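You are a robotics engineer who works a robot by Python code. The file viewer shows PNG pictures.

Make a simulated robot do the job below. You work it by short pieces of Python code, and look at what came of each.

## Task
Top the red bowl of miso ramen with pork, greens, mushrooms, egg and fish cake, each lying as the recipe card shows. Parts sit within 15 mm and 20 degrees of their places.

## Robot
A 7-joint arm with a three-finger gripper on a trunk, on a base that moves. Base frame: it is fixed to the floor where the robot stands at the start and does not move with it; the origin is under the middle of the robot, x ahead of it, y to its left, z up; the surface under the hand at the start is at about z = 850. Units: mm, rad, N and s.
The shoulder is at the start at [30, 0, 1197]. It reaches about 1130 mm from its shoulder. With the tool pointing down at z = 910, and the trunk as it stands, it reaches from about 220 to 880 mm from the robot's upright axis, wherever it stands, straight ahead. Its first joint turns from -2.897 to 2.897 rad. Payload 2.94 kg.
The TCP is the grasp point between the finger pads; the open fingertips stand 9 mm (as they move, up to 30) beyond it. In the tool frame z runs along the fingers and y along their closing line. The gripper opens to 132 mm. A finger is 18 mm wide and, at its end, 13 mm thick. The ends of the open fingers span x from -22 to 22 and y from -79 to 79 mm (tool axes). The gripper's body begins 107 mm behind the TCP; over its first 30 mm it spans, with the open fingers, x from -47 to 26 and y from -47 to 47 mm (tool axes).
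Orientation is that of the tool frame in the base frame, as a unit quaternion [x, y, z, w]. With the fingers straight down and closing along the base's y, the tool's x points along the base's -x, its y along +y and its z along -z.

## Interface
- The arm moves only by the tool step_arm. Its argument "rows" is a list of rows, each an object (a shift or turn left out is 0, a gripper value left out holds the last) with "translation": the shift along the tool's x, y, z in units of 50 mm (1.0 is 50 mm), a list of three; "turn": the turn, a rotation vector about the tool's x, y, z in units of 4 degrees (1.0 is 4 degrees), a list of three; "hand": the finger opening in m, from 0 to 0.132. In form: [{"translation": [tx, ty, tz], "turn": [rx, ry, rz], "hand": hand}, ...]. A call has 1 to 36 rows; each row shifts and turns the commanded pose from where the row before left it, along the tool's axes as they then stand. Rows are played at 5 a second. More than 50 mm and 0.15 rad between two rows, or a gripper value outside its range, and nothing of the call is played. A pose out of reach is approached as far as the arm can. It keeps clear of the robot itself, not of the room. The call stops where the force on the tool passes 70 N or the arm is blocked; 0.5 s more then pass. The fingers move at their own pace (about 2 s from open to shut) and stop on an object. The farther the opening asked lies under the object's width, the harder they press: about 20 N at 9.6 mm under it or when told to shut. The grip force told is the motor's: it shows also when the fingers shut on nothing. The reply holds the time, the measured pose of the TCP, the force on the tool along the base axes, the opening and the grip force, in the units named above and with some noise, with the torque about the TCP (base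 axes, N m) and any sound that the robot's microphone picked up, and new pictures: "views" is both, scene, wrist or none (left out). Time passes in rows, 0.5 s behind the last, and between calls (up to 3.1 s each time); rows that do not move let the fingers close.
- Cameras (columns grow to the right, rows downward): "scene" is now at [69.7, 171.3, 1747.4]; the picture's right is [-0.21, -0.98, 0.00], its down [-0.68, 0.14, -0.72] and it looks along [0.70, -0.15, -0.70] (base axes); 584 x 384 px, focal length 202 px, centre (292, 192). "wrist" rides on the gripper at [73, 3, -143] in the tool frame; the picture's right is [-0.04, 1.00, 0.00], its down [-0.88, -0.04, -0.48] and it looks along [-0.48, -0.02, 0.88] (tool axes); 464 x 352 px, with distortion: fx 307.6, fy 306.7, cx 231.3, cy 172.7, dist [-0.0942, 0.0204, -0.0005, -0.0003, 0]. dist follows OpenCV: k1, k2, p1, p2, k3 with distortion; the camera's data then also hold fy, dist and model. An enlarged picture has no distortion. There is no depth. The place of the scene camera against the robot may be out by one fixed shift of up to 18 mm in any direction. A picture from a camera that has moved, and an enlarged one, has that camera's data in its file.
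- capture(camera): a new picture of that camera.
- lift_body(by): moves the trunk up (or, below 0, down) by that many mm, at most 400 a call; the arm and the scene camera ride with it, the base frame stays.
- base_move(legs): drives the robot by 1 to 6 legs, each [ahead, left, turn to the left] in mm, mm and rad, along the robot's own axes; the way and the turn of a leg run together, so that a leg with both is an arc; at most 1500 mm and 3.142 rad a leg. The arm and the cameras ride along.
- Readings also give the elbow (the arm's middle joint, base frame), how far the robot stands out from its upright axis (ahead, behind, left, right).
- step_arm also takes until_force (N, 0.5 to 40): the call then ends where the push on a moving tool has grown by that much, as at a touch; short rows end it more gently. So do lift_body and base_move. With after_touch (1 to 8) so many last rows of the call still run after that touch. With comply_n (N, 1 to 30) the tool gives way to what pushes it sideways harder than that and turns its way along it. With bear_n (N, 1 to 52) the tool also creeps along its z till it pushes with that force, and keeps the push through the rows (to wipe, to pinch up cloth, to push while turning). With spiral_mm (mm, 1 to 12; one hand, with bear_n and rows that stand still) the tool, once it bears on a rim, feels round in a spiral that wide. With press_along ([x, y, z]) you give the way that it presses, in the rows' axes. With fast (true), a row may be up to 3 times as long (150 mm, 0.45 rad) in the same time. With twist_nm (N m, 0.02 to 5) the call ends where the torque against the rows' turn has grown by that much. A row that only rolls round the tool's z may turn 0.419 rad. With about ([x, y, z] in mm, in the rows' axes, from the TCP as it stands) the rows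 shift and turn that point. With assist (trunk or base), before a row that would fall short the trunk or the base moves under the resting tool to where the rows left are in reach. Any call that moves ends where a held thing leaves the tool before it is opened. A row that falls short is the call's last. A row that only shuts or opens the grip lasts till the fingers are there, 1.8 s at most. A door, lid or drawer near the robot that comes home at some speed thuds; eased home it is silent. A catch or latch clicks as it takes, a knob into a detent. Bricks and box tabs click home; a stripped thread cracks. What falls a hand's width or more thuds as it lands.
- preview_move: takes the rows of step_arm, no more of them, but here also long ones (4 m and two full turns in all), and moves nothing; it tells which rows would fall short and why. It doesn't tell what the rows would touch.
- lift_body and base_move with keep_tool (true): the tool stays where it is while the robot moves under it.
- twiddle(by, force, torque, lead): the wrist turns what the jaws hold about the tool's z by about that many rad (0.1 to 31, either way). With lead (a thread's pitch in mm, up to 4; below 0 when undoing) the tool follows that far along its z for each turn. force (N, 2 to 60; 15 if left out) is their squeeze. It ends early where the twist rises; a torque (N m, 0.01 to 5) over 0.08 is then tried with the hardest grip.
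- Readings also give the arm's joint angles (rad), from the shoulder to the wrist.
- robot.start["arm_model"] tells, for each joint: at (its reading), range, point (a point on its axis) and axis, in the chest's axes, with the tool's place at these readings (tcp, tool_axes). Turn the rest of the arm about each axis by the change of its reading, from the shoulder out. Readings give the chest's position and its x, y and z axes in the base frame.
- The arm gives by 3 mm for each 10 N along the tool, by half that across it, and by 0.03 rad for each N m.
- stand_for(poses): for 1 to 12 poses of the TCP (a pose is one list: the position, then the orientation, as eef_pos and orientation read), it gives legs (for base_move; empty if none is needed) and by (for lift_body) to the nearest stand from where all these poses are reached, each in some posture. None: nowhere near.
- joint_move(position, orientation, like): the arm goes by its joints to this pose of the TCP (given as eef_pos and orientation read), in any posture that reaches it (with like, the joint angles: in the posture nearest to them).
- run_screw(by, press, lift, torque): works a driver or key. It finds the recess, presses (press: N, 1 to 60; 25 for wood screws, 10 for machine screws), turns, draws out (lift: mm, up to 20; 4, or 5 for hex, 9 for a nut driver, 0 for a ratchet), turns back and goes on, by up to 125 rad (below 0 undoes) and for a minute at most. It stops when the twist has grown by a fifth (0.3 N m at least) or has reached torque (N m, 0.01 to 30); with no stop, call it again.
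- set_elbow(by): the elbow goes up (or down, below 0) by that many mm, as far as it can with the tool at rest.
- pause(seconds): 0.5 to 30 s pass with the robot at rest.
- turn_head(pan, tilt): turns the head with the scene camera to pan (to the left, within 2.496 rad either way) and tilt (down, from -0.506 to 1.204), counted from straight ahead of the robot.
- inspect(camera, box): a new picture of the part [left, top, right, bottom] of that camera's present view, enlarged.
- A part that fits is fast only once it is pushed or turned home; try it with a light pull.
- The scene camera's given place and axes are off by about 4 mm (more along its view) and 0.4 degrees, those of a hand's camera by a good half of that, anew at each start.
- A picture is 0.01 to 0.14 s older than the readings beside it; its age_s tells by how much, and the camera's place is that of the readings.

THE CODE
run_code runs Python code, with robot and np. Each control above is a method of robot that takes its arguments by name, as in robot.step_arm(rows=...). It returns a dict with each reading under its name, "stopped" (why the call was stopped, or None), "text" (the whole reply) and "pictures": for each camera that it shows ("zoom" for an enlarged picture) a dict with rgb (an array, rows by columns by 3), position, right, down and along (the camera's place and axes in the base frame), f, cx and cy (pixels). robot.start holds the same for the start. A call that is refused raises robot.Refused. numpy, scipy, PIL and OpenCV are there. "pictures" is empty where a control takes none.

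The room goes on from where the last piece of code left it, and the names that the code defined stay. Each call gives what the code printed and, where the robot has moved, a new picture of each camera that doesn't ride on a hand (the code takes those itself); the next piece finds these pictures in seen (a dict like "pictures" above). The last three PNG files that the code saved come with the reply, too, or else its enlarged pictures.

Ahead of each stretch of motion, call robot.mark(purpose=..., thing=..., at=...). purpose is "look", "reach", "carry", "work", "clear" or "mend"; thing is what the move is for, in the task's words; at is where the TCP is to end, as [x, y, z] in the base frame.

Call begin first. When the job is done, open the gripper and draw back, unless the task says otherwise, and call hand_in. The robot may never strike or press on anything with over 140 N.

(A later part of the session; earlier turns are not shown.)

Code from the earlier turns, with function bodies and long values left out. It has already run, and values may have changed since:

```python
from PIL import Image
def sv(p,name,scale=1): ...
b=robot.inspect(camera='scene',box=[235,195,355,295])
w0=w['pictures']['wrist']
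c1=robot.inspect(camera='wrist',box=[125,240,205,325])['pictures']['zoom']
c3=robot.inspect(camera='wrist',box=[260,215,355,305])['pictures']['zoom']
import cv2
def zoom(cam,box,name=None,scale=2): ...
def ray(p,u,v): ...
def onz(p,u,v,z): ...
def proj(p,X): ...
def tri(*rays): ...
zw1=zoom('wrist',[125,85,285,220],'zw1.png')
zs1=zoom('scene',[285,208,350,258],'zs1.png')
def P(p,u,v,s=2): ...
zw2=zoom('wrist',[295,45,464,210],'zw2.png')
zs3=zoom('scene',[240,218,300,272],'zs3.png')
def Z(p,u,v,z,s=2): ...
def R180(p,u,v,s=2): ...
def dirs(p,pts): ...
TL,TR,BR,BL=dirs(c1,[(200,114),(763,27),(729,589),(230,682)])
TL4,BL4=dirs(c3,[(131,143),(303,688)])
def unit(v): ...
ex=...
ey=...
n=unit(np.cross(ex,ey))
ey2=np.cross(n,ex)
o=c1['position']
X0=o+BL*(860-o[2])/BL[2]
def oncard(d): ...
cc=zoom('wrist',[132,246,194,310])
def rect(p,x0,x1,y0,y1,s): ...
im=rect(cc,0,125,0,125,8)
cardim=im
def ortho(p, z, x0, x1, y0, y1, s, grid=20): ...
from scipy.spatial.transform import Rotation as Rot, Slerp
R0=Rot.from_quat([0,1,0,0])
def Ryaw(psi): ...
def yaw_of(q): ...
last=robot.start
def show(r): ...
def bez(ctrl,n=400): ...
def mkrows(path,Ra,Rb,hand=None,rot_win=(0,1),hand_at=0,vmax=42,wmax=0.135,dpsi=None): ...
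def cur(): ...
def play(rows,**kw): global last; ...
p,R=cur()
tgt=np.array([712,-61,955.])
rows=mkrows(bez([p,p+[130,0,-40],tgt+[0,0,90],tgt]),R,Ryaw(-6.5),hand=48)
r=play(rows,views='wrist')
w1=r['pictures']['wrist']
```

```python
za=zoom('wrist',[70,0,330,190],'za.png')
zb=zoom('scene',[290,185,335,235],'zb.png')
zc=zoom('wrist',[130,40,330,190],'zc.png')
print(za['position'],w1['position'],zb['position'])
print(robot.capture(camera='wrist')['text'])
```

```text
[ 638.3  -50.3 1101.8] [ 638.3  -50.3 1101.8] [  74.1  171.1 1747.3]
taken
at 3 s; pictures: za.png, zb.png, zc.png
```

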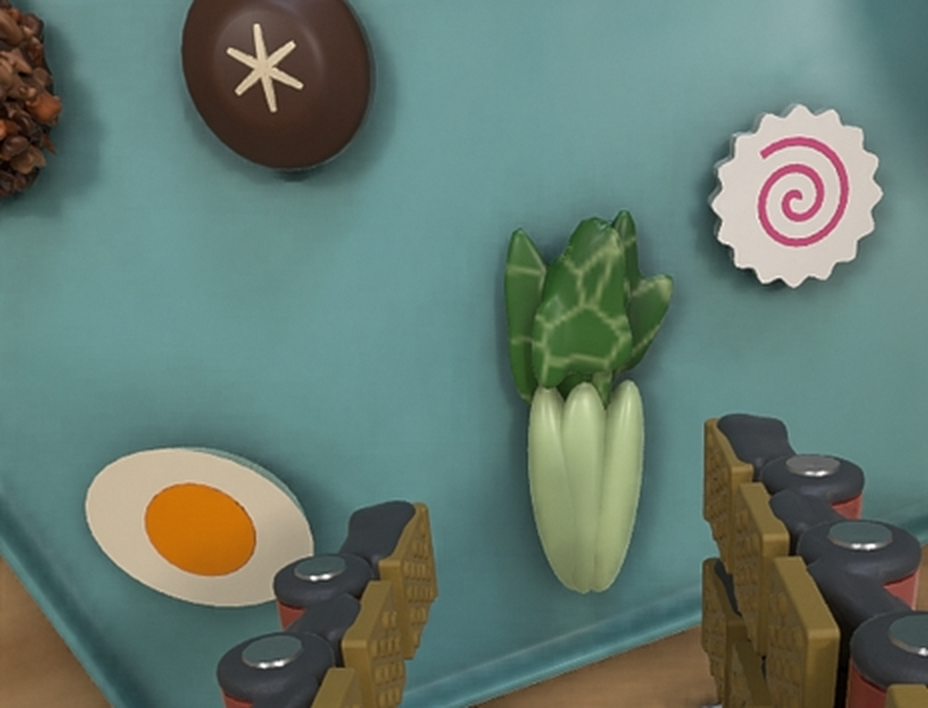

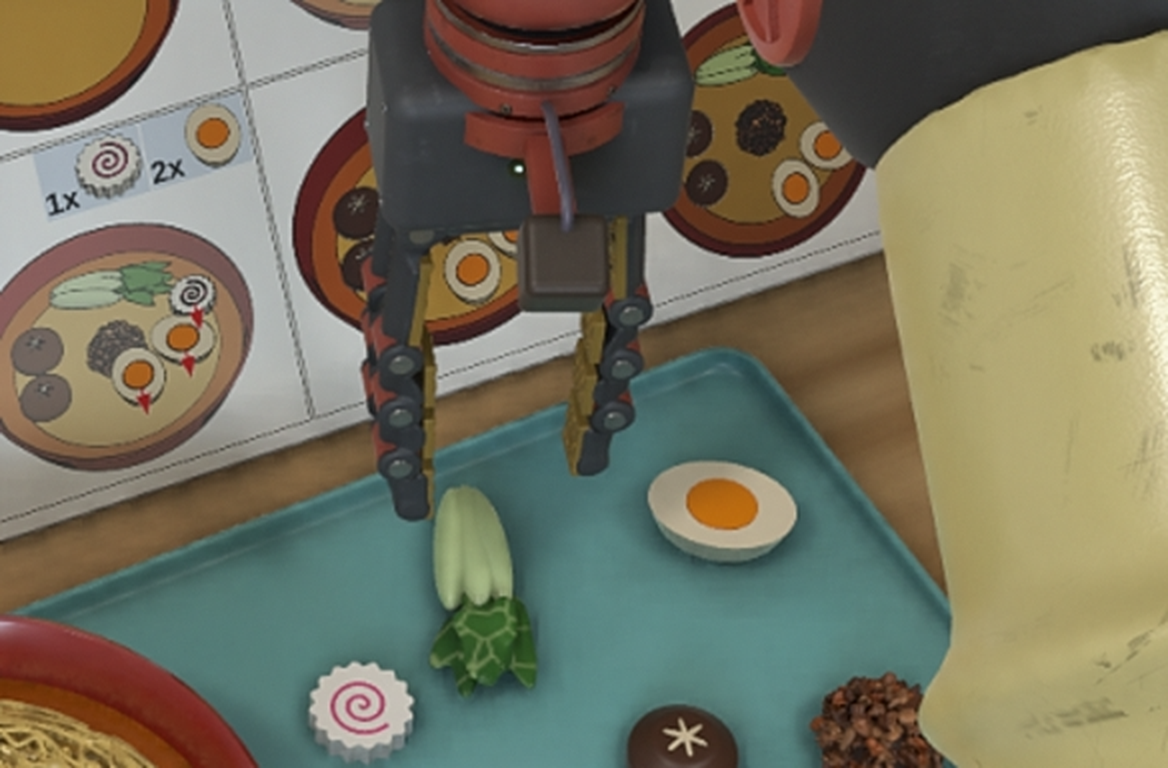

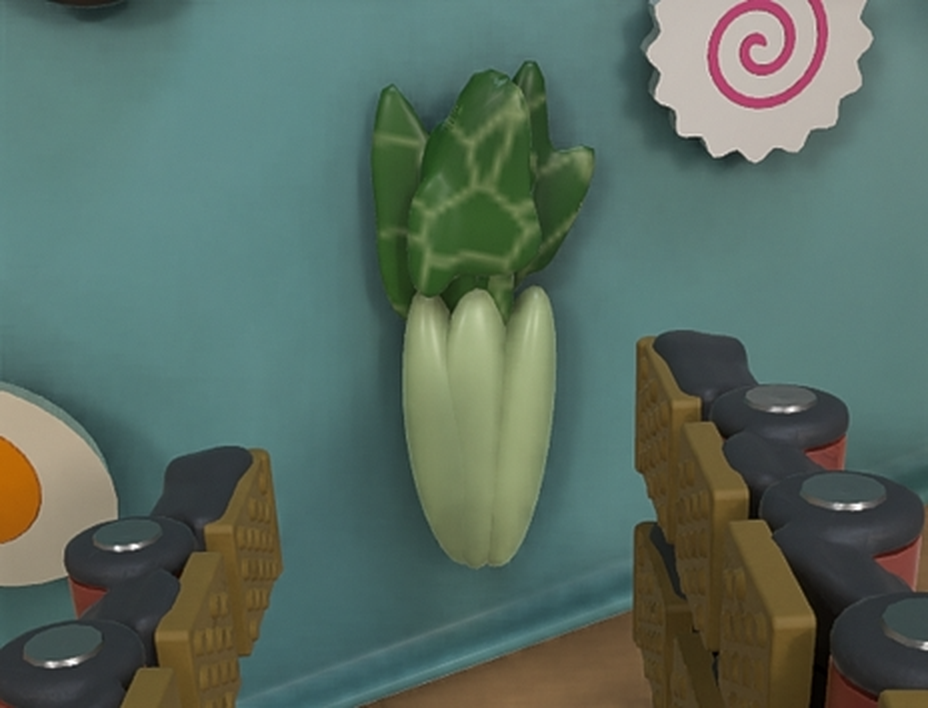

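```python
F={'m2':((475,365),(265,68)),'e2':((372,613),(200,529)),'fishend':((775,428),(762,155)),'fishc':((795,455),(797,197)),'leaf':((710,488),(671,278)),'leafL':((614,449),(519,229)),'leafR':((683,449),(625,211)),'stemtip':((644,545),(584,383)),'vein':((650,508),(585,311)),'root':((630,671),(584,593))}
for k,(a_,b_) in F.items():
    X,rr=tri(P(zw1,*a_),P(za,*b_));print(k,X.round(1),np.round(rr,1))
# card corner (table level) and panel corner
for k,a_,b_ in (('cardBL',(667,427),(874,287)),('cardBR',(254,502),(95,520)),('trayC',(352,468),(228,437))):
    X,rr=tri(P(w0,*a_),P(w1,*b_));print(k,X.round(1),np.round(rr,1))
p,R=cur()
def intool(pic,u,v,ax,val,s=2):
    o,d=P(pic,u,v,s);o=R.inv().apply(o-p);d=R.inv().apply(d);return (o+d*(val-o[ax])/d[ax]).round(1)
print('R tip near corner',intool(zc,638,338,0,22),intool(zc,638,338,1,24.2))
print('R tip outer',intool(zc,742,338,0,22))
print('R pad top',intool(zc,672,402,0,22))
print('R knuckle',intool(zc,781,398,0,23),intool(zc,848,412,0,21),intool(zc,843,490,0,23),intool(zc,922,510,0,21))
print('R2 tip',intool(zc,635,524,0,-4))
print('L tip near',intool(zc,270,451,0,9),intool(zc,270,451,1,-24.2),'far',intool(zc,282,570,0,-9))
print('L outer',intool(zc,170,460,0,9),'kn',intool(zc,127,534,0,10),intool(zc,65,555,0,8))
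Image.fromarray(ortho(za,866,600,770,-200,30,4.5)).save('o1.png')
```

```text
m2 [ 628.5 -110.6  872.2] [0. 0.]
e2 [ 717.5 -152.7  876.1] [0.3 0.3]
fishend [659.5 -15.4 863.4] [0.3 0.3]
fishc [668.5  -9.1 866. ] [0.3 0.3]
leaf [680.8 -37.  864.2] [0.2 0.2]
leafL [666.1 -68.3 861.5] [0. 0.]
leafR [665.8 -45.3 864. ] [0.1 0.1]
stemtip [699.5 -59.4 868.5] [0.1 0.1]
vein [683.4 -56.8 871.5] [0.3 0.3]
root [750.1 -66.7 870.4] [0.5 0.5]
cardBL [769.2 116.6 855.5] [0.7 0.7]
cardBR [ 849.9 -296.6  853. ] [0.4 0.4]
trayC [ 784.6 -180.4  882. ] [0.6 0.6]
R tip near corner [22.  21.9 25.4] [15.5 24.2 46.5]
R tip outer [22.  34.4 23.6]
R pad top [22.  23.   1.5]
R knuckle [23.  34.2 -1.5] [21.  41.6 -1.1] [ 23.   34.9 -26.7] [ 21.   42.  -27.3]
R2 tip [-4.  22.  26.9]
L tip near [  9.  -25.5  25.5] [ 11.9 -24.2  17.9] far [ -9.  -26.1  27.3]
L outer [  9.  -38.2  23.7] kn [ 10.  -38.1  -1.2] [  8.  -45.3  -1.9]
at 3 s; pictures: o1.png
```

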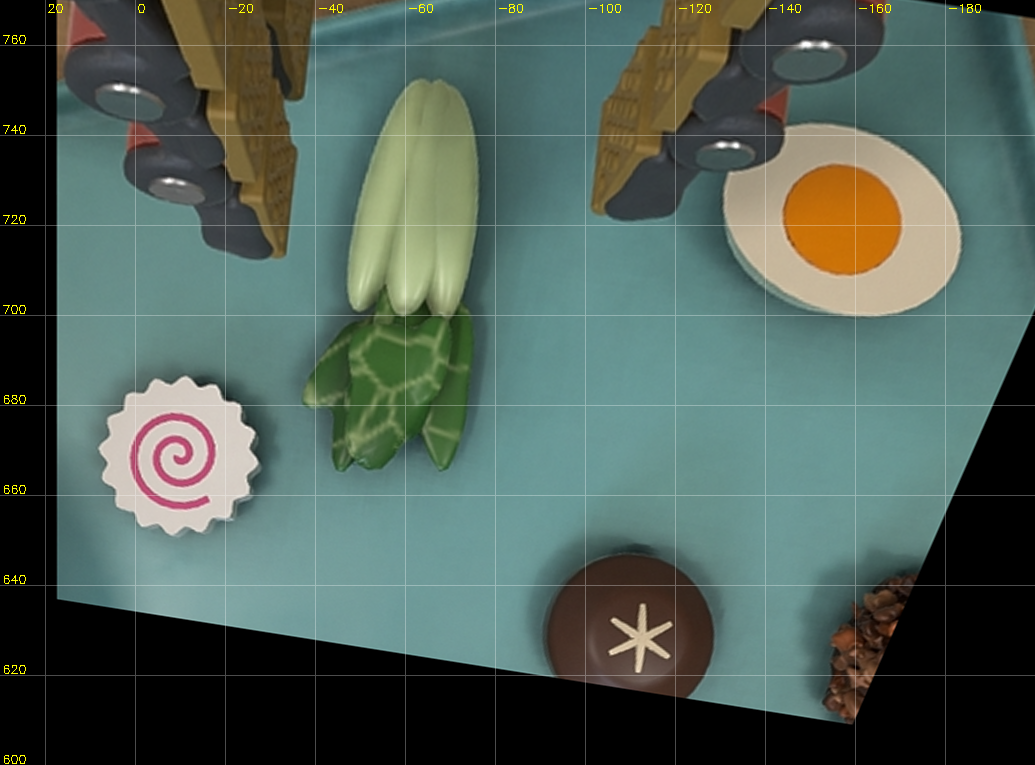

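```python
def still(n,hand=None):
    return [({'hand':hand/1000} if hand is not None else {'translation':[0,0,0]}) for _ in range(n)]
p,R=cur()
tgt=np.array([714,-60,887.])
rows=mkrows(bez([p,tgt+[0,0,35],tgt]),R,Ryaw(-6.3),vmax=22)+still(1)+still(1,22)+still(1)
robot.mark(purpose='reach',thing='greens',at=tgt.tolist())
r=play(rows,views='wrist')
w2=r['pictures']['wrist']; sv(w2,'w1.png',2)
zb=zoom('scene',[290,195,335,240],'zb.png',1.5)
```

```text
t 5.7 pos [713.6, -59.3, 887.8] yaw -6.0 z [-0.002 -0.002 -1.   ] F [0.3, -1.1, -0.6] w 33.7 gf 19.9 stop None
at 6 s; pictures: scene, w1.png, zb.png
```

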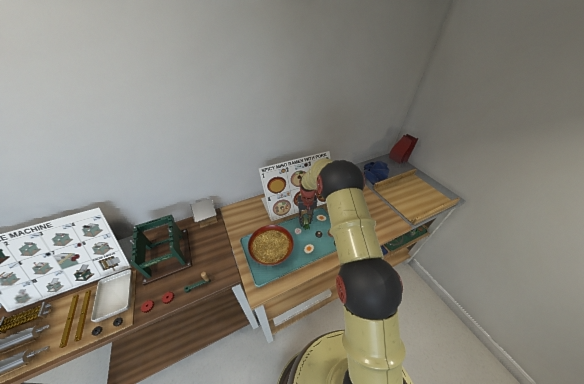

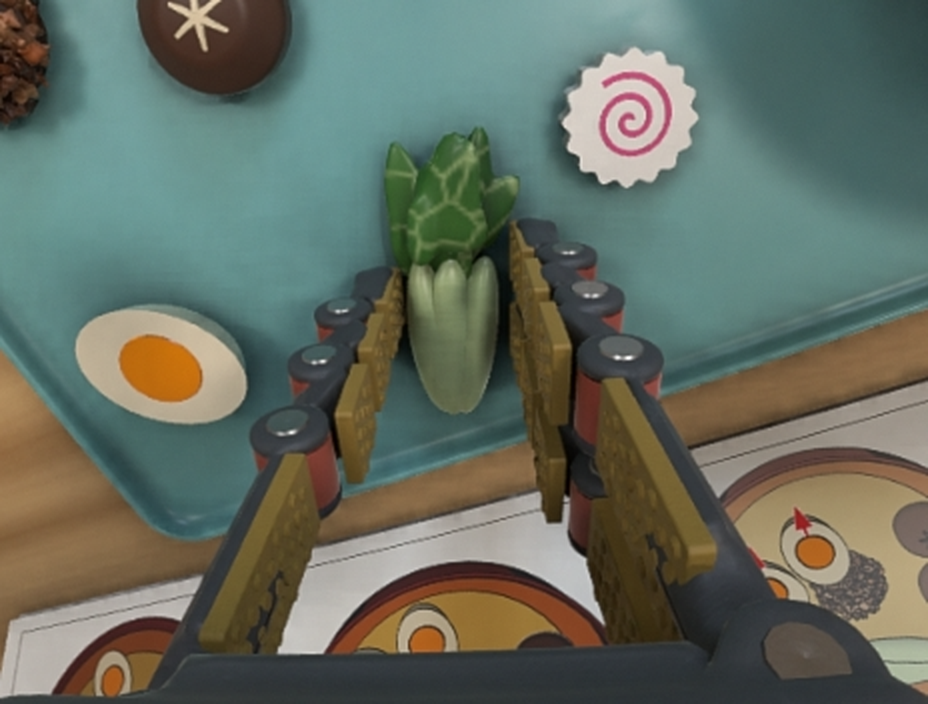

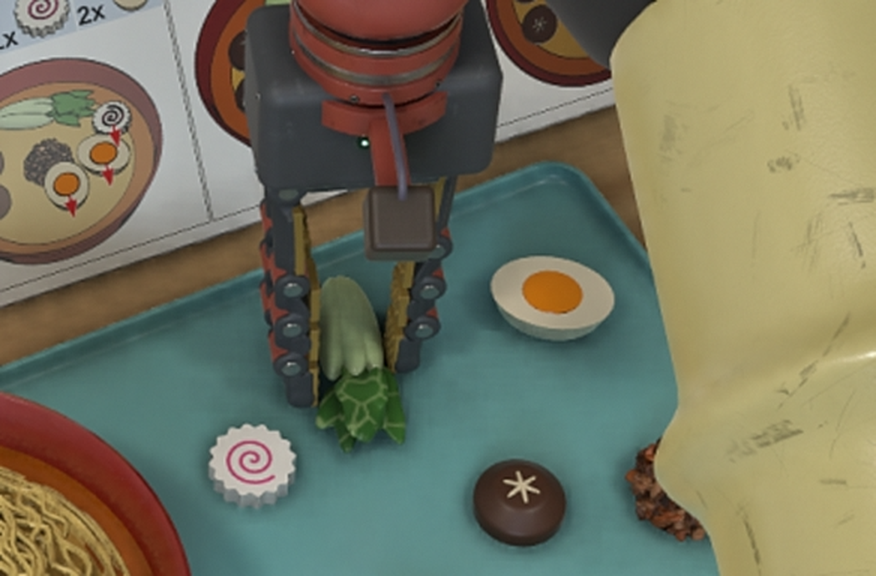

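```python
zd=zoom('wrist',[150,50,310,220],'zd.png')
ze=zoom('wrist',[30,0,360,220],'ze.png')
print(zd['position'],w2['position'])
print({k:v for k,v in robot.capture(camera='wrist').items() if k!='pictures'})
```

```text
[ 640.6  -46.9 1030.5] [ 640.6  -46.9 1030.5]
{'stopped': None, 'text': 'taken', 'taken': ''}
at 6 s; pictures: zd.png, ze.png
```

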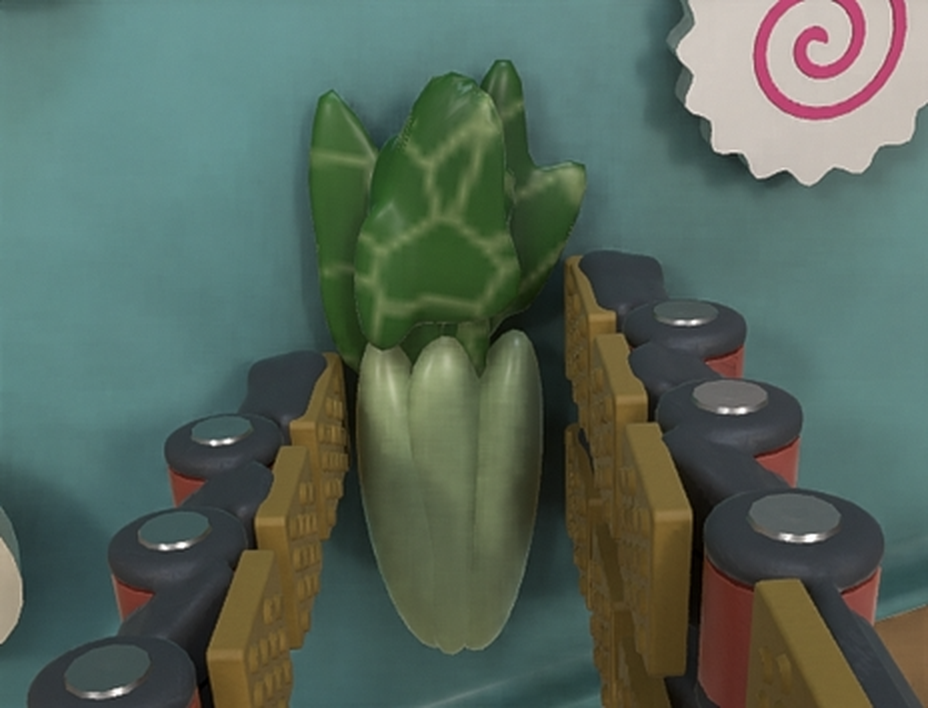

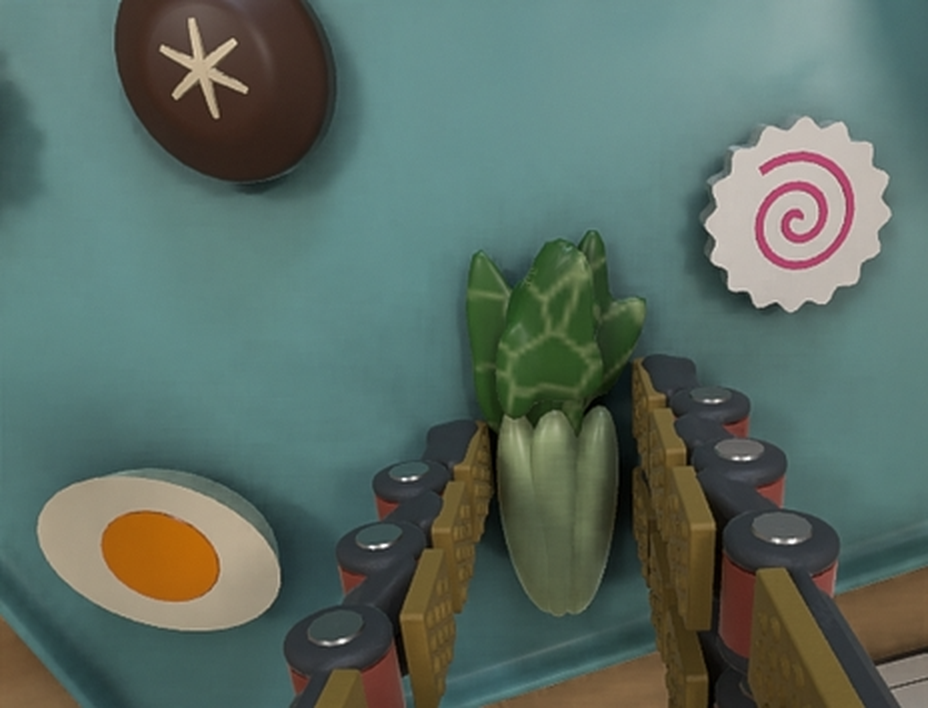

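```python
F3={'m2':(203,70),'e2':(160,555),'fishend':(761,172),'fishc':(797,217),'leaf':(646,298),'leafL':(479,251),'leafR':(592,231),'stemtip':(554,410),'vein':(549,336)}
for k,c_ in F3.items():
    X,rr=tri(P(zw1,*F[k][0]),P(za,*F[k][1]),P(ze,*c_));print(k,X.round(1),np.round(rr,1))
TH=12.5
C=np.array([583.,141.])
def card2base(rt,up,z):
    t=np.radians(TH);return np.array([C[0]+up*np.cos(t)+rt*np.sin(t),C[1]+up*np.sin(t)-rt*np.cos(t),z])
p,R=cur()
tgt=card2base(-9.2,55.3,985)
path=bez([p,p+[0,0,130],p+[-20,40,130],tgt+[0,-20,35],tgt])
rows=mkrows(path,R,Ryaw(90+TH),rot_win=(0.14,0.97))
print(tgt,len(rows),robot.preview_move(rows=rows)['text'])
print(path[::40].round())
robot.mark(purpose='carry',thing='greens',at=tgt.tolist())
r=play(rows,views='wrist')
w3=r['pictures']['wrist']; sv(w3,'w1.png',2)
zb=zoom('scene',[235,195,310,272],'zb.png',2)
```

```text
m2 [ 628.8 -110.4  870.5] [0.6 0.7 1.1]
e2 [ 719.3 -153.5  872.2] [0.9 0.9 1. ]
fishend [659.5 -15.  864. ] [0.3 0.8 1. ]
fishc [668.2  -8.8 866.9] [0.1 0.7 0.7]
leaf [680.2 -37.3 865.1] [0.5 0.5 0.8]
leafL [666.1 -68.7 862. ] [0.5 0.4 0.9]
leafR [665.6 -45.8 864.5] [0.4 0.6 1. ]
stemtip [699.2 -59.4 868.7] [0.2 0.2 0.2]
vein [682.7 -57.1 872.6] [0.  0.7 0.7]
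[634.99792475 161.95103392 985.        ] 17 every row is in reach
[[ 714.  -59.  888.]
 [ 712.  -57.  933.]
 [ 708.  -48.  965.]
 [ 702.  -32.  987.]
 [ 693.   -9. 1001.]
 [ 681.   20. 1008.]
 [ 669.   53. 1011.]
 [ 657.   88. 1010.]
 [ 646.  121. 1005.]
 [ 638.  147.  997.]]
t 10.2 pos [635.9, 161.2, 983.5] yaw 102.2 z [ 0.001  0.007 -1.   ] F [0.2, -0.4, 0.2] w 33.7 gf 20.0 stop None
at 10 s; pictures: scene, w1.png, zb.png
```

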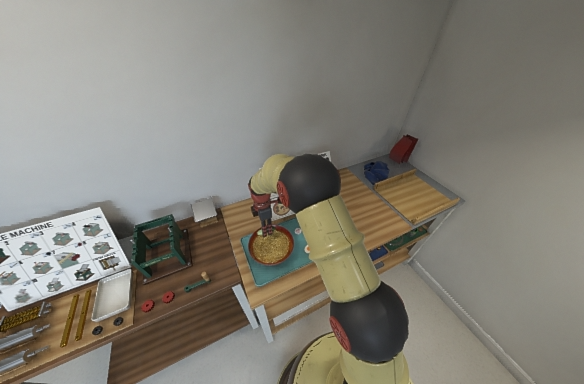

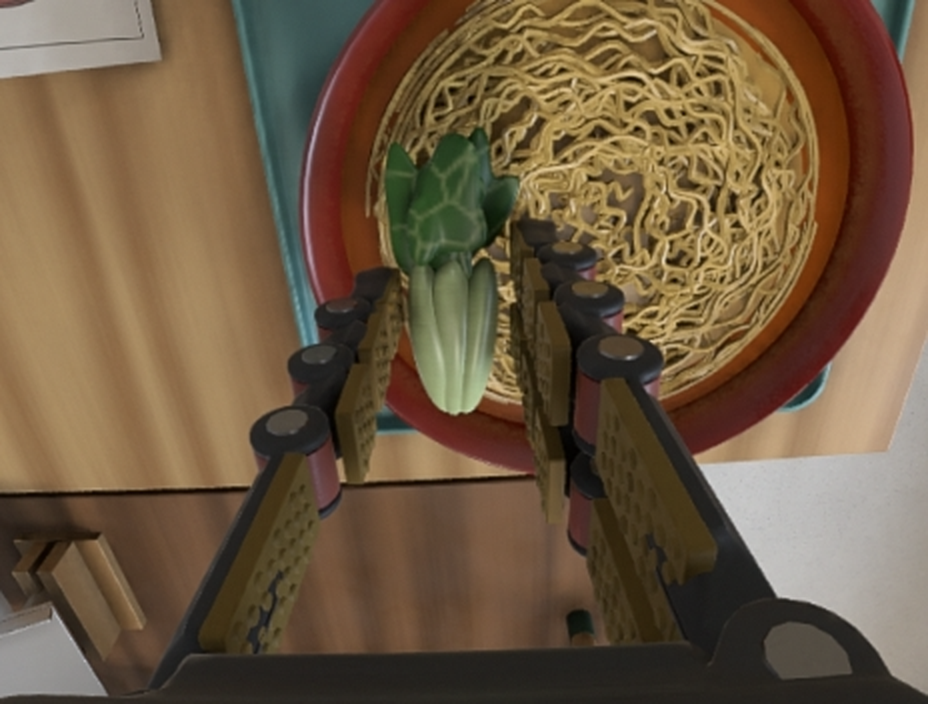

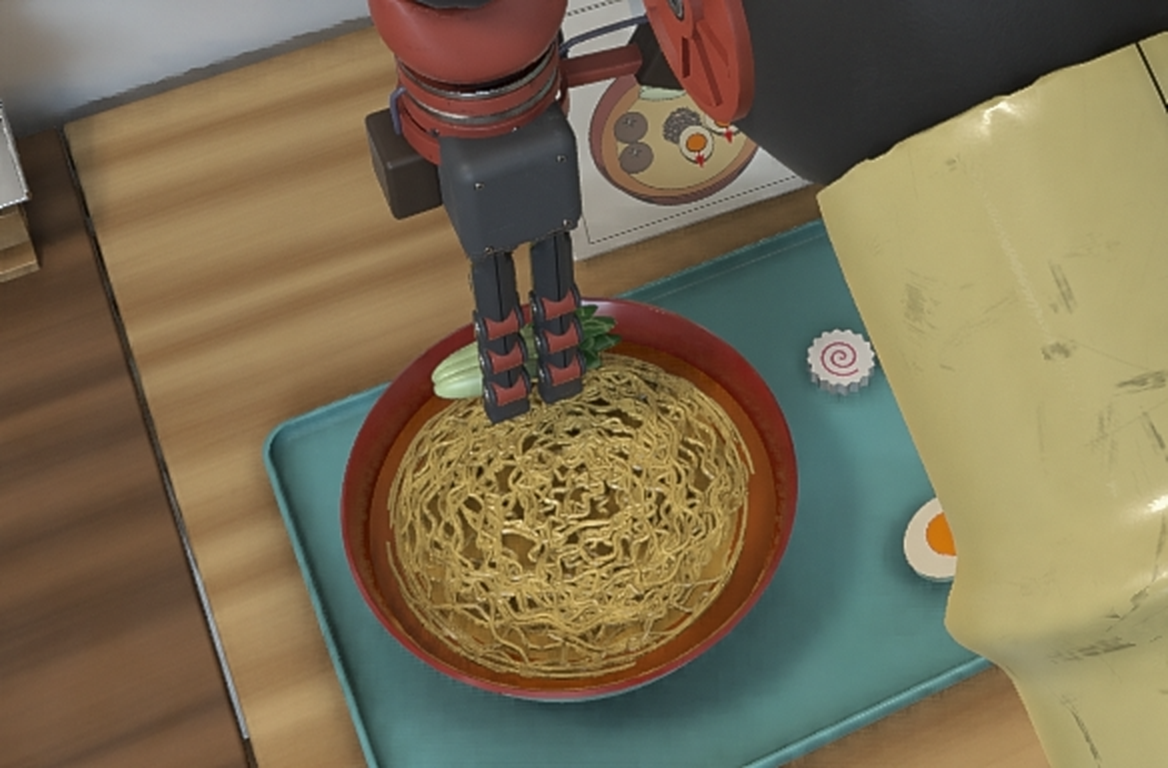

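```python
from scipy.optimize import least_squares
zf=zoom('wrist',[140,0,464,245],'zf.png')
rim3=[(376,3),(340,58),(318,110),(303,170),(302,215),(310,270),(410,431),(450,453),(500,468),(700,464),(760,432),(820,378),(870,310),(900,235),(912,160),(906,90),(890,40),(871,2)]
rim0=[(191,430),(200,365),(240,278),(300,200),(370,143),(450,102),(560,77),(650,89),(730,124),(790,186),(820,260),(822,330),(806,400),(775,465),(200,495),(235,570),(290,622)]
br3=[(342,200),(350,140),(375,75),(410,20),(850,150),(843,90),(825,35),(838,240),(805,310),(750,375),(700,406),(490,420)]
br0=[(751,300),(740,235),(710,175),(660,125),(740,370),(715,430),(690,468),(330,590),(280,565),(240,520)]
def fitc(sets,x0):
    def f(x): return np.concatenate([[np.linalg.norm(Z(p_,u,v,x[2])[:2]-x[:2])-x[3] for u,v in pts] for p_,pts in sets])
    s=least_squares(f,x0);return s.x.round(1),np.abs(s.fun).max().round(1)
print('rim',fitc([(w3,rim3),(zw2,rim0)],[583,141,930,104]))
print('broth',fitc([(w3,br3),(zw2,br0)],[583,141,910,93]))
# noodle height by patch correlation
def patch(p_,z,cx,cy,h=12,s=3): return cv2.cvtColor(ortho(p_,z,cx-h,cx+h,cy-h,cy+h,s,0),cv2.COLOR_RGB2GRAY).astype('float32')
for cx,cy in ((560,141),(545,141),(525,141),(560,100),(583,90),(605,90),(545,170),(545,115),(583,75),(550,195)):
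    best=[]
    for z in np.arange(895,930,1.):
        m=cv2.matchTemplate(patch(zw2,z,cx,cy,12),patch(zf,z,cx,cy,9),cv2.TM_CCOEFF_NORMED)
        _,mx,_,loc=cv2.minMaxLoc(m); off=(np.array(loc)-9)/3
        best.append((mx-0.03*np.linalg.norm(off),z,mx,off))
    b_=max(best,key=lambda t:t[0]);print(cx,cy,'r=%.0f'%np.hypot(cx-583,cy-141),b_[1],round(b_[2],2),b_[3].round(1))
```

```text
rim (array([586.8, 145.5, 927.3, 105.6]), np.float64(6.8))
broth (array([586.4, 144.3, 909. ,  94.1]), np.float64(5.5))
560 141 r=23 928.0 0.24 [ 1.3 -0.3]
545 141 r=38 906.0 0.6 [ 3. -3.]
525 141 r=58 921.0 0.26 [-1.3 -0.3]
560 100 r=47 904.0 0.43 [ 3. -3.]
583 90 r=51 904.0 0.6 [ 3. -3.]
605 90 r=56 903.0 0.54 [ 3. -3.]
545 170 r=48 929.0 0.26 [ 1.7 -2.3]
545 115 r=46 904.0 0.33 [ 3. -3.]
583 75 r=66 903.0 0.42 [ 3. -3.]
550 195 r=63 895.0 0.28 [0.7 3. ]
at 10 s; pictures: zf.png
```

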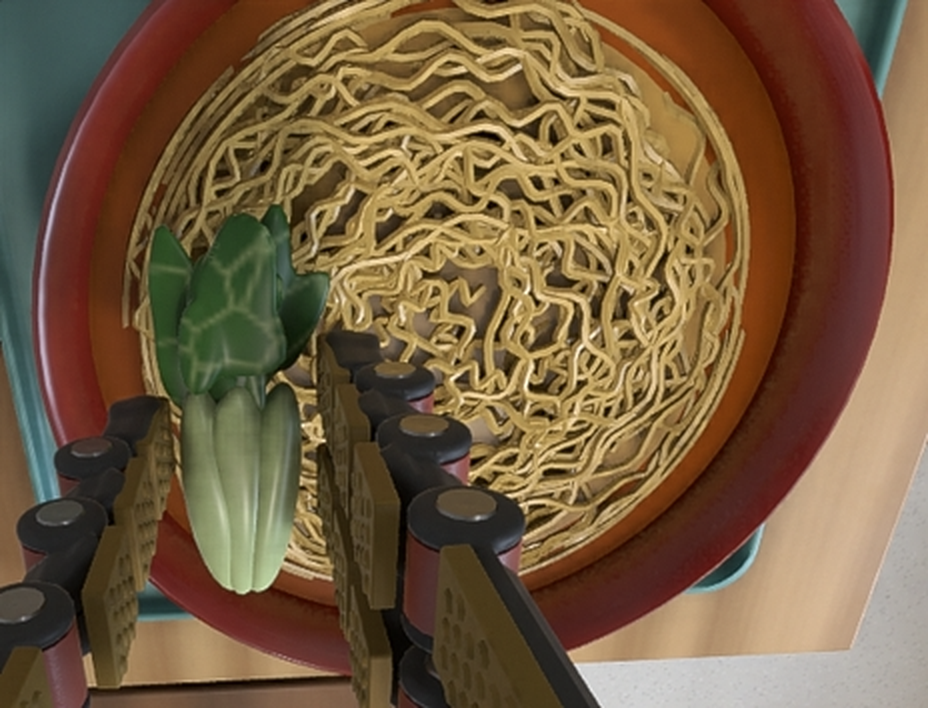

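```python
def Rcam(p_): 
    M=np.c_[p_['right'],p_['down'],p_['along']];U,_,V=np.linalg.svd(M);return U@V
def corr(p_,m,nz=None):
    q=dict(p_);Rc=Rcam(p_);pos=np.array(p_['position'])+Rc@m[:3];Rn=Rc@Rot.from_rotvec(m[3:6]).as_matrix()
    if nz is not None: pos=pos+nz[:3];Rn=Rot.from_rotvec(nz[3:]).as_matrix()@Rn
    q['position']=pos;q['right'],q['down'],q['along']=Rn.T;return q
# views: (picture, camera kind, pose id)
pts={}
for k in F3: pts[k]=[(zw1,0,0,F[k][0]),(za,0,1,F[k][1]),(ze,0,2,F3[k])]
pts['m2'].append((zs1,1,4,(606,381)));pts['e2'].append((zs1,1,4,(643,149)));pts['fishend'].append((zs1,1,4,(309,372)));pts['leaf'].append((zs1,1,4,(352,304)))
pts['m1']=[(zw1,0,0,(201,159)),(zs1,1,4,(895,517))];pts['e1']=[(zw1,0,0,(715,117)),(zs1,1,4,(452,620))]
pts['cardBL']=[(w0,0,0,(667,427)),(w1,0,1,(874,287)),(w3,0,3,(161,59)),(zs3,1,4,(605,44))]
pts['nood1']=[(zw2,0,0,(232,388)),(zf,0,3,(231,68)),(zs3,1,4,(854,345))]
pts['nood2']=[(zf,0,3,(127,327)),(zs3,1,4,(645,177))]
circs={'rim':[(w3,0,3,rim3),(zw2,0,0,rim0),(zs3,1,4,[(269,400),(285,310),(335,222),(420,150),(510,110),(610,96),(720,111),(810,160),(880,235),(917,340),(905,440),(860,522)])],
       'broth':[(w3,0,3,br3),(zw2,0,0,br0),(zs3,1,4,[(610,152),(500,168),(400,228),(740,180),(820,245)])]}
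pose1=(np.array([711.0,-62.1,958.5]),None)
# tool frame of a wrist picture from the start data
Rt0=Rot.from_quat(robot.start['orientation']).as_matrix();Rtc=Rt0.T@Rcam(w0);ttc=Rt0.T@(w0['position']-np.array(robot.start['eef_pos']))
print(Rtc.round(3),ttc.round(1))
def toolcam(p_):
    q=dict(p_);q['position']=ttc;q['right'],q['down'],q['along']=Rtc.T;return q
fing=[(zc,(637,337),22,24.2,0),(zc,(634,523),-4,24.2,0),(zc,(271,450),9,-24.2,0),(zc,(283,571),-9,-24.2,0),(zd,(565,258),22,16.85,1),(zd,(344,353),9,-16.85,1),(zd,(565,426),-4,16.85,1)]
def BA(npose,verbose=True):
    names=list(pts);cn=list(circs)
    x0=np.r_[np.zeros(12),np.zeros(6*npose),28.5,29.5,np.concatenate([tri(*[P(p_,*uv) for p_,_,_,uv in pts[k]])[0] for k in names]),np.concatenate([[585,143,920,100] for k in cn])]
    def unpack(x):
        i=12+6*npose;return x[:12].reshape(2,6),x[12:i].reshape(-1,6),x[i:i+2],x[i+2:i+2+3*len(names)].reshape(-1,3),x[i+2+3*len(names):].reshape(-1,4)
    def f(x):
        m,nz,tz,X,cc_=unpack(x);res=[m[0,:3]/2,m[0,3:]/0.004,m[1,:3]/10,m[1,3:]/0.006,nz[:,:3].ravel()/0.5,nz[:,3:].ravel()/0.002,(tz-[28.5,29.5])/1.5]
        for k,Xk in zip(names,X):
            for p_,c,i,uv in pts[k]:
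                o,d=P(corr(p_,m[c],nz[i]),*uv);res.append(np.cross(Xk-o,d)/0.5)
        for k,ck in zip(cn,cc_):
            for p_,c,i,uvs in circs[k]:
                q=corr(p_,m[c],nz[i]);res.append(np.array([np.linalg.norm(Z(q,u,v,ck[2])[:2]-ck[:2])-ck[3] for u,v in uvs])/0.9)
        for p_,uv,fx,fy,j in fing:
            o,d=P(corr(toolcam(p_),m[0]),*uv);res.append(np.cross(np.array([fx,fy,tz[j]])-o,d)/0.6)
        return np.concatenate(res)
    s=least_squares(f,x0,x_scale='jac',loss='soft_l1');m,nz,tz,X,cc_=unpack(s.x)
    if verbose:
        print('cost',s.cost,len(s.fun),np.abs(s.fun).max());print(m.round(4));print(nz.round(4));print(tz)
        for k,Xk in zip(names,X):print(k,Xk.round(1))
        for k,Xk in zip(cn,cc_):print(k,Xk.round(1))
    return m,nz
np.set_printoptions(suppress=True)
M,NZ=BA(5)
```

```text
[[-0.043 -0.879 -0.475]
 [ 0.999 -0.037 -0.021]
 [ 0.001 -0.476  0.879]] [  73.7    4.  -144.4]
cost 315.10181520312227 271 74.4370479640893
[[ 1.2395 -0.8376 -1.2726  0.0029  0.0019  0.0009]
 [12.8368 -7.0191 -0.1203 -0.0013  0.0076  0.0085]]
[[ 0.0971  0.0367 -0.0195 -0.     -0.0006 -0.0012]
 [ 0.1021  0.0592 -0.1036  0.0003 -0.0003  0.0009]
 [-0.0303  0.2602  0.2261  0.     -0.0001  0.0002]
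 [-0.1815 -0.3847 -0.0974 -0.0085  0.0013  0.0006]
 [ 0.0056 -0.0213  0.0105  0.0001  0.0001 -0.0008]]
[29.02855929 29.39935521]
m2 [ 627.1 -108.6  870.2]
e2 [ 718.  -151.8  871.4]
fishend [658.1 -13.  862.3]
fishc [667.   -6.5 865.4]
leaf [679.2 -34.8 863.9]
leafL [664.9 -66.5 860. ]
leafR [664.3 -43.5 862.8]
stemtip [698.5 -57.4 866.5]
vein [681.8 -55.1 870.6]
m1 [ 556.3 -183.9  871. ]
e1 [549.3 -32.1 875.6]
cardBL [767.2 118.9 855.5]
nood1 [650.8  89.1 796.2]
nood2 [666.6 117.1 907. ]
rim [584.6 144.6 928.6 104.9]
broth [584.3 144.5 907.8  95.2]
at 10 s; pictures: none, as the robot has not moved
```

```python
pts['nood1']=[(zw2,0,0,(232,388)),(zs3,1,4,(854,345))]
M,NZ=BA(5)
p,R=cur();print(R.inv().apply(w3['position']-p),(R.as_matrix().T@Rcam(w3)).round(3))
print(last['text'])
A_=corr(zw2,M[0],NZ[0]);B_=corr(zf,M[0],NZ[3]);S_=corr(zs3,M[1],NZ[4])
for cx,cy in ((583,144),(560,141),(545,141),(525,141),(560,100),(583,90),(605,90),(545,170),(545,115),(583,78),(550,195)):
  out=[]
  for U_ in (A_,S_):
    best=[]
    for z in np.arange(895,930,1.):
        m=cv2.matchTemplate(patch(U_,z,cx,cy,12),patch(B_,z,cx,cy,9),cv2.TM_CCOEFF_NORMED)
        _,mx,_,loc=cv2.minMaxLoc(m); off=(np.array(loc)-9)/3
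        best.append((mx-0.06*np.linalg.norm(off),z,mx,off))
    b_=max(best,key=lambda t:t[0]);out+=[b_[1],round(b_[2],2),b_[3].round(1)]
  print(cx,cy,'r=%.0f'%np.hypot(cx-584,cy-144),*out)
```

```text
cost 139.08257102712577 268 72.67989812102698
[[ 1.2972 -0.7942 -1.5459  0.0032  0.0016  0.0003]
 [ 9.7351 -4.9847 -1.929   0.0006  0.0101  0.0071]]
[[ 0.0717  0.0084  0.1964  0.0003 -0.0003 -0.001 ]
 [ 0.1015  0.0876 -0.0526  0.0006 -0.0004  0.0005]
 [-0.0456  0.2909  0.2385  0.0001 -0.0001  0.0002]
 [-0.1299 -0.4349 -0.5101 -0.0053  0.0004  0.001 ]
 [ 0.0007 -0.018   0.0113 -0.     -0.0001 -0.0008]]
[29.05418338 29.4672649 ]
m2 [ 627.  -108.6  870.4]
e2 [ 717.8 -151.8  872. ]
fishend [658.  -12.9 862.3]
fishc [666.9  -6.3 865.2]
leaf [679.1 -34.7 863.9]
leafL [664.8 -66.4 859.8]
leafR [664.2 -43.4 862.6]
stemtip [698.5 -57.3 866.3]
vein [681.8 -55.  870.4]
m1 [ 556.1 -184.   871.2]
e1 [549.2 -32.1 875.2]
cardBL [767.4 119.2 855.2]
nood1 [583.7  58.7 906.6]
nood2 [666.  117.5 907.5]
rim [584.7 145.2 927.8 105.2]
broth [584.4 145.1 906.9  95.5]
[  72.47733447    3.88342051 -144.31093179] [[-0.042 -0.879 -0.475]
 [ 0.999 -0.037 -0.02 ]
 [-0.    -0.476  0.88 ]]
time: 10.2
eef_pos: [635.9, 161.2, 983.5]
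orientation: [0.778, -0.628, -0.002, -0.003]
force: [0.2, -0.4, 0.2]
wrist_torque: [0.02, 0.03, 0.03]
gripper_width: 33.7
grasp_force: 20.0
joint angles: [-0.255, 0.469, 0.365, 1.511, 0.012, 0.787, -1.538]
elbow: [313.1, 73.7, 1517.0]
joints allow a turn about the tool's z of: [4.538, -1.396]
trunk travel left (down, up): [-261.0, 279.0]
robot x, y, heading: [0.3, 2.3, -0.001]
stands out: [696.0, 270.0, 278.0, 270.0]
chest position: [7.0, 3.2, 1196.5]
chest axes: [[1.0, 0.0, -0.0053], [0.0, 1.0, -0.0022], [0.0053, 0.0022, 1.0]]
head pan, tilt: [-0.206, 0.77]
583 144 r=1 923.0 0.35 [ 1.  -0.7] 909.0 0.59 [-1.  -0.7]
560 141 r=24 909.0 0.51 [-1.7  0.3] 909.0 0.64 [-0.7 -1. ]
545 141 r=39 910.0 0.69 [-1.7  0.7] 910.0 0.62 [-1.3 -0.3]
525 141 r=59 910.0 0.58 [-1.7  0.3] 910.0 0.41 [-1.3 -0.3]
560 100 r=50 910.0 0.57 [-1.3  0.7] 910.0 0.57 [-1.   0.3]
583 90 r=54 910.0 0.82 [-1.3  0.3] 910.0 0.79 [-1.  0.]
605 90 r=58 909.0 0.86 [-1.   0.7] 909.0 0.76 [-0.7  0. ]
545 170 r=47 910.0 0.83 [-2.   0.7] 910.0 0.66 [-1.3 -0.3]
545 115 r=49 908.0 0.59 [-1.7 -0.3] 909.0 0.54 [-0.7 -1. ]
583 78 r=66 910.0 0.78 [-0.7  1. ] 910.0 0.72 [-1.   0.7]
550 195 r=61 897.0 0.22 [-1.7  0. ] 926.0 0.38 [-1.3 -0.7]
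at 10 s; pictures: none, as the robot has not moved
```

```python
C=np.array([584.6,145.1])
def rows_to(points,Ra,Rb=None,nrot=3):
    rows=[];p=points[0];R=Ra
    for i,q in enumerate(points[1:]):
        Rn=R if Rb is None else Rot.from_rotvec((Rb*Ra.inv()).as_rotvec()*min(1,(i+1)/nrot))*Ra
        rows.append({'translation':(R.inv().apply(np.array(q)-p)/50).tolist(),'turn':(np.degrees((R.inv()*Rn).as_rotvec())/4).tolist()});p=np.array(q);R=Rn
    return rows
def lower(xy,zslow,zend,Rb=None,step=1.6,force=2.5,views='wrist'):
    p,R=cur();n=max(1,int(np.ceil((p[2]-zslow)/4.8)))
    pts_=[p]+[np.r_[p[:2]+(np.array(xy)-p[:2])*min(1,(i+1)/max(1,n*0.6)),p[2]+(zslow-p[2])*(i+1)/n] for i in range(n)]
    pts_+=[np.r_[xy,z] for z in np.arange(zslow-step,zend-0.01,-step)]
    return play(rows_to(pts_,R,Rb),until_force=force,views=views)
tgt=card2base(-10.2,55.3,945)
robot.mark(purpose='carry',thing='greens',at=tgt.tolist())
r=lower(tgt[:2],951,936); print(tgt,r['text'][:400])
w4=r['pictures']['wrist']; sv(w4,'w1.png',2)
zb=zoom('scene',[240,210,300,272],'zb.png',2)
```

```text
t 13.6 pos [635.4, 167.7, 942.1] yaw 102.3 z [ 0.004  0.005 -1.   ] F [-0.9, -0.3, -0.3] w 33.7 gf 20.2 stop stopped in row 14: the force on the tool changed by as much as was asked; the commanded pose now lies on the row's line, as far along as the tool got
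[636.38148513 167.02732992 945.        ] time: 13.6
eef_pos: [635.4, 167.7, 942.1]
orientation: [0.779, -0.627, 0.0, -0.003]
force: [-0.9, -0.3, -0.3]
wrist_torque: [0.03, 0.0, -0.01]
gripper_width: 33.7
grasp_force: 20.2
joint angles: [-0.265, 0.522, 0.393, 1.494, 0.005, 0.724, -1.524]
elbow: [333.3, 83.8, 1492.2]
joints allow a turn about the tool's z of: [4.538, -1.396]
trunk travel left (down, up): [-261.0, 279.0]
robot x, y, heading
at 14 s; pictures: scene, w1.png, zb.png
```

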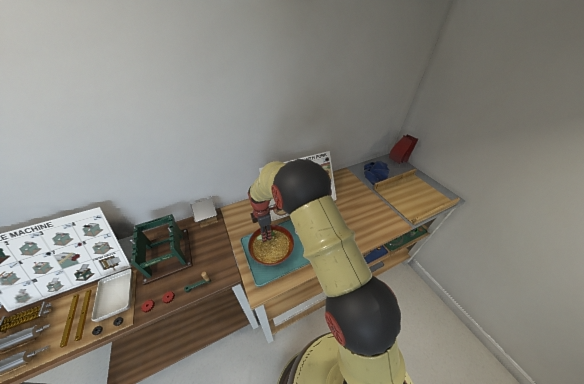

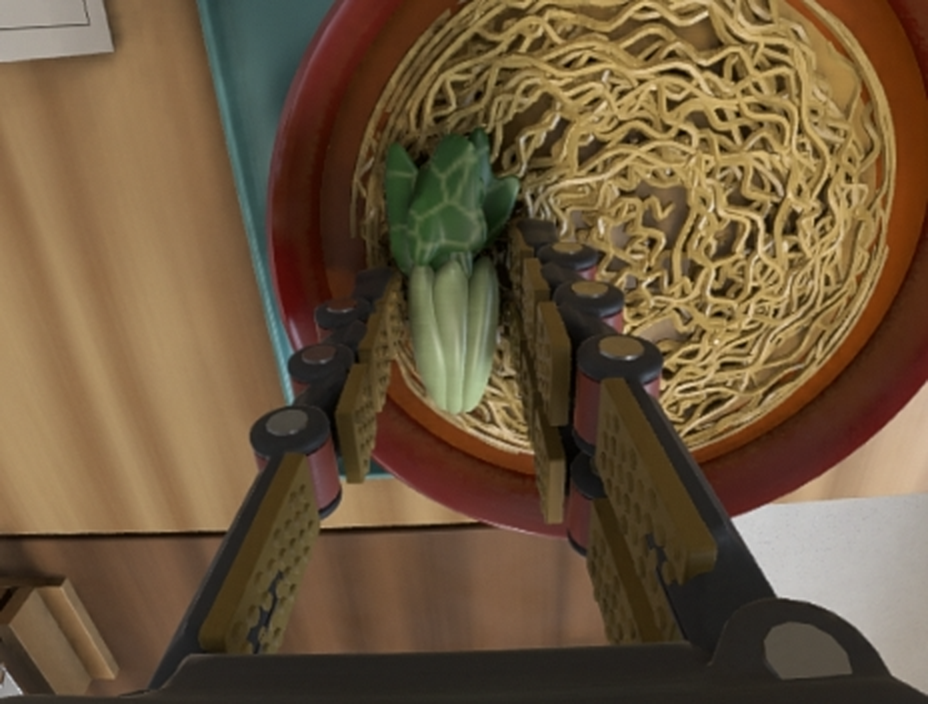

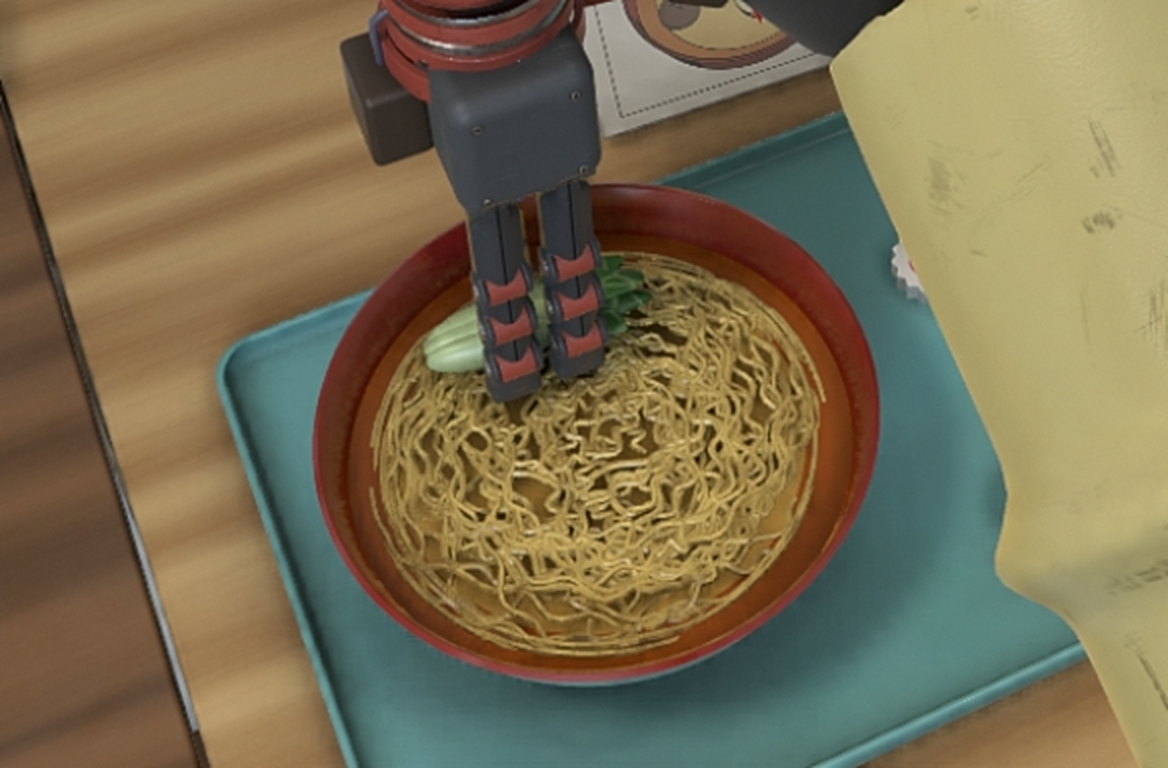

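```python
S=105.2/417
def cardcrop(u,v,h=30,s=8):
    k=1/(S*s);Mx=np.array([[k,0,u-h*s*k],[0,k,v-h*s*k]])
    return cv2.warpAffine(cardim,Mx,(2*h*s,2*h*s),flags=cv2.INTER_CUBIC|cv2.WARP_INVERSE_MAP)
W1=corr(zw1,M[0],NZ[0])
def tcrop(p_,x,y,z,h=30,s=8,g=0): return ortho(p_,z,x-h,x+h,y-h,y+h,s,g)[:2*h*s,:2*h*s]
br=lambda im,k: np.clip(im.astype(float)*k,0,255).astype('uint8')
top=np.hstack([br(cardcrop(532,545),2.2),br(cardcrop(775,490),1.4),br(cardcrop(295,498),1.6)])
bot=np.hstack([br(tcrop(W1,616,-175,868,g=10),1.4),tcrop(W1,667,-7,864,g=10),tcrop(W1,627,-108.6,870,g=10)])
Image.fromarray(np.vstack([top,bot])).save('cmp.png')
top=np.hstack([br(cardcrop(751,666),1.4),br(cardcrop(617,772),1.4),br(cardcrop(318,666),1.6)])
bot=np.hstack([tcrop(W1,550,-32,872,g=10),tcrop(W1,718,-152,872,g=10),tcrop(W1,556,-184,870,g=10)])
Image.fromarray(np.vstack([top,bot])).save('cmp2.png')
```

```text
at 14 s; pictures: cmp.png, cmp2.png
```

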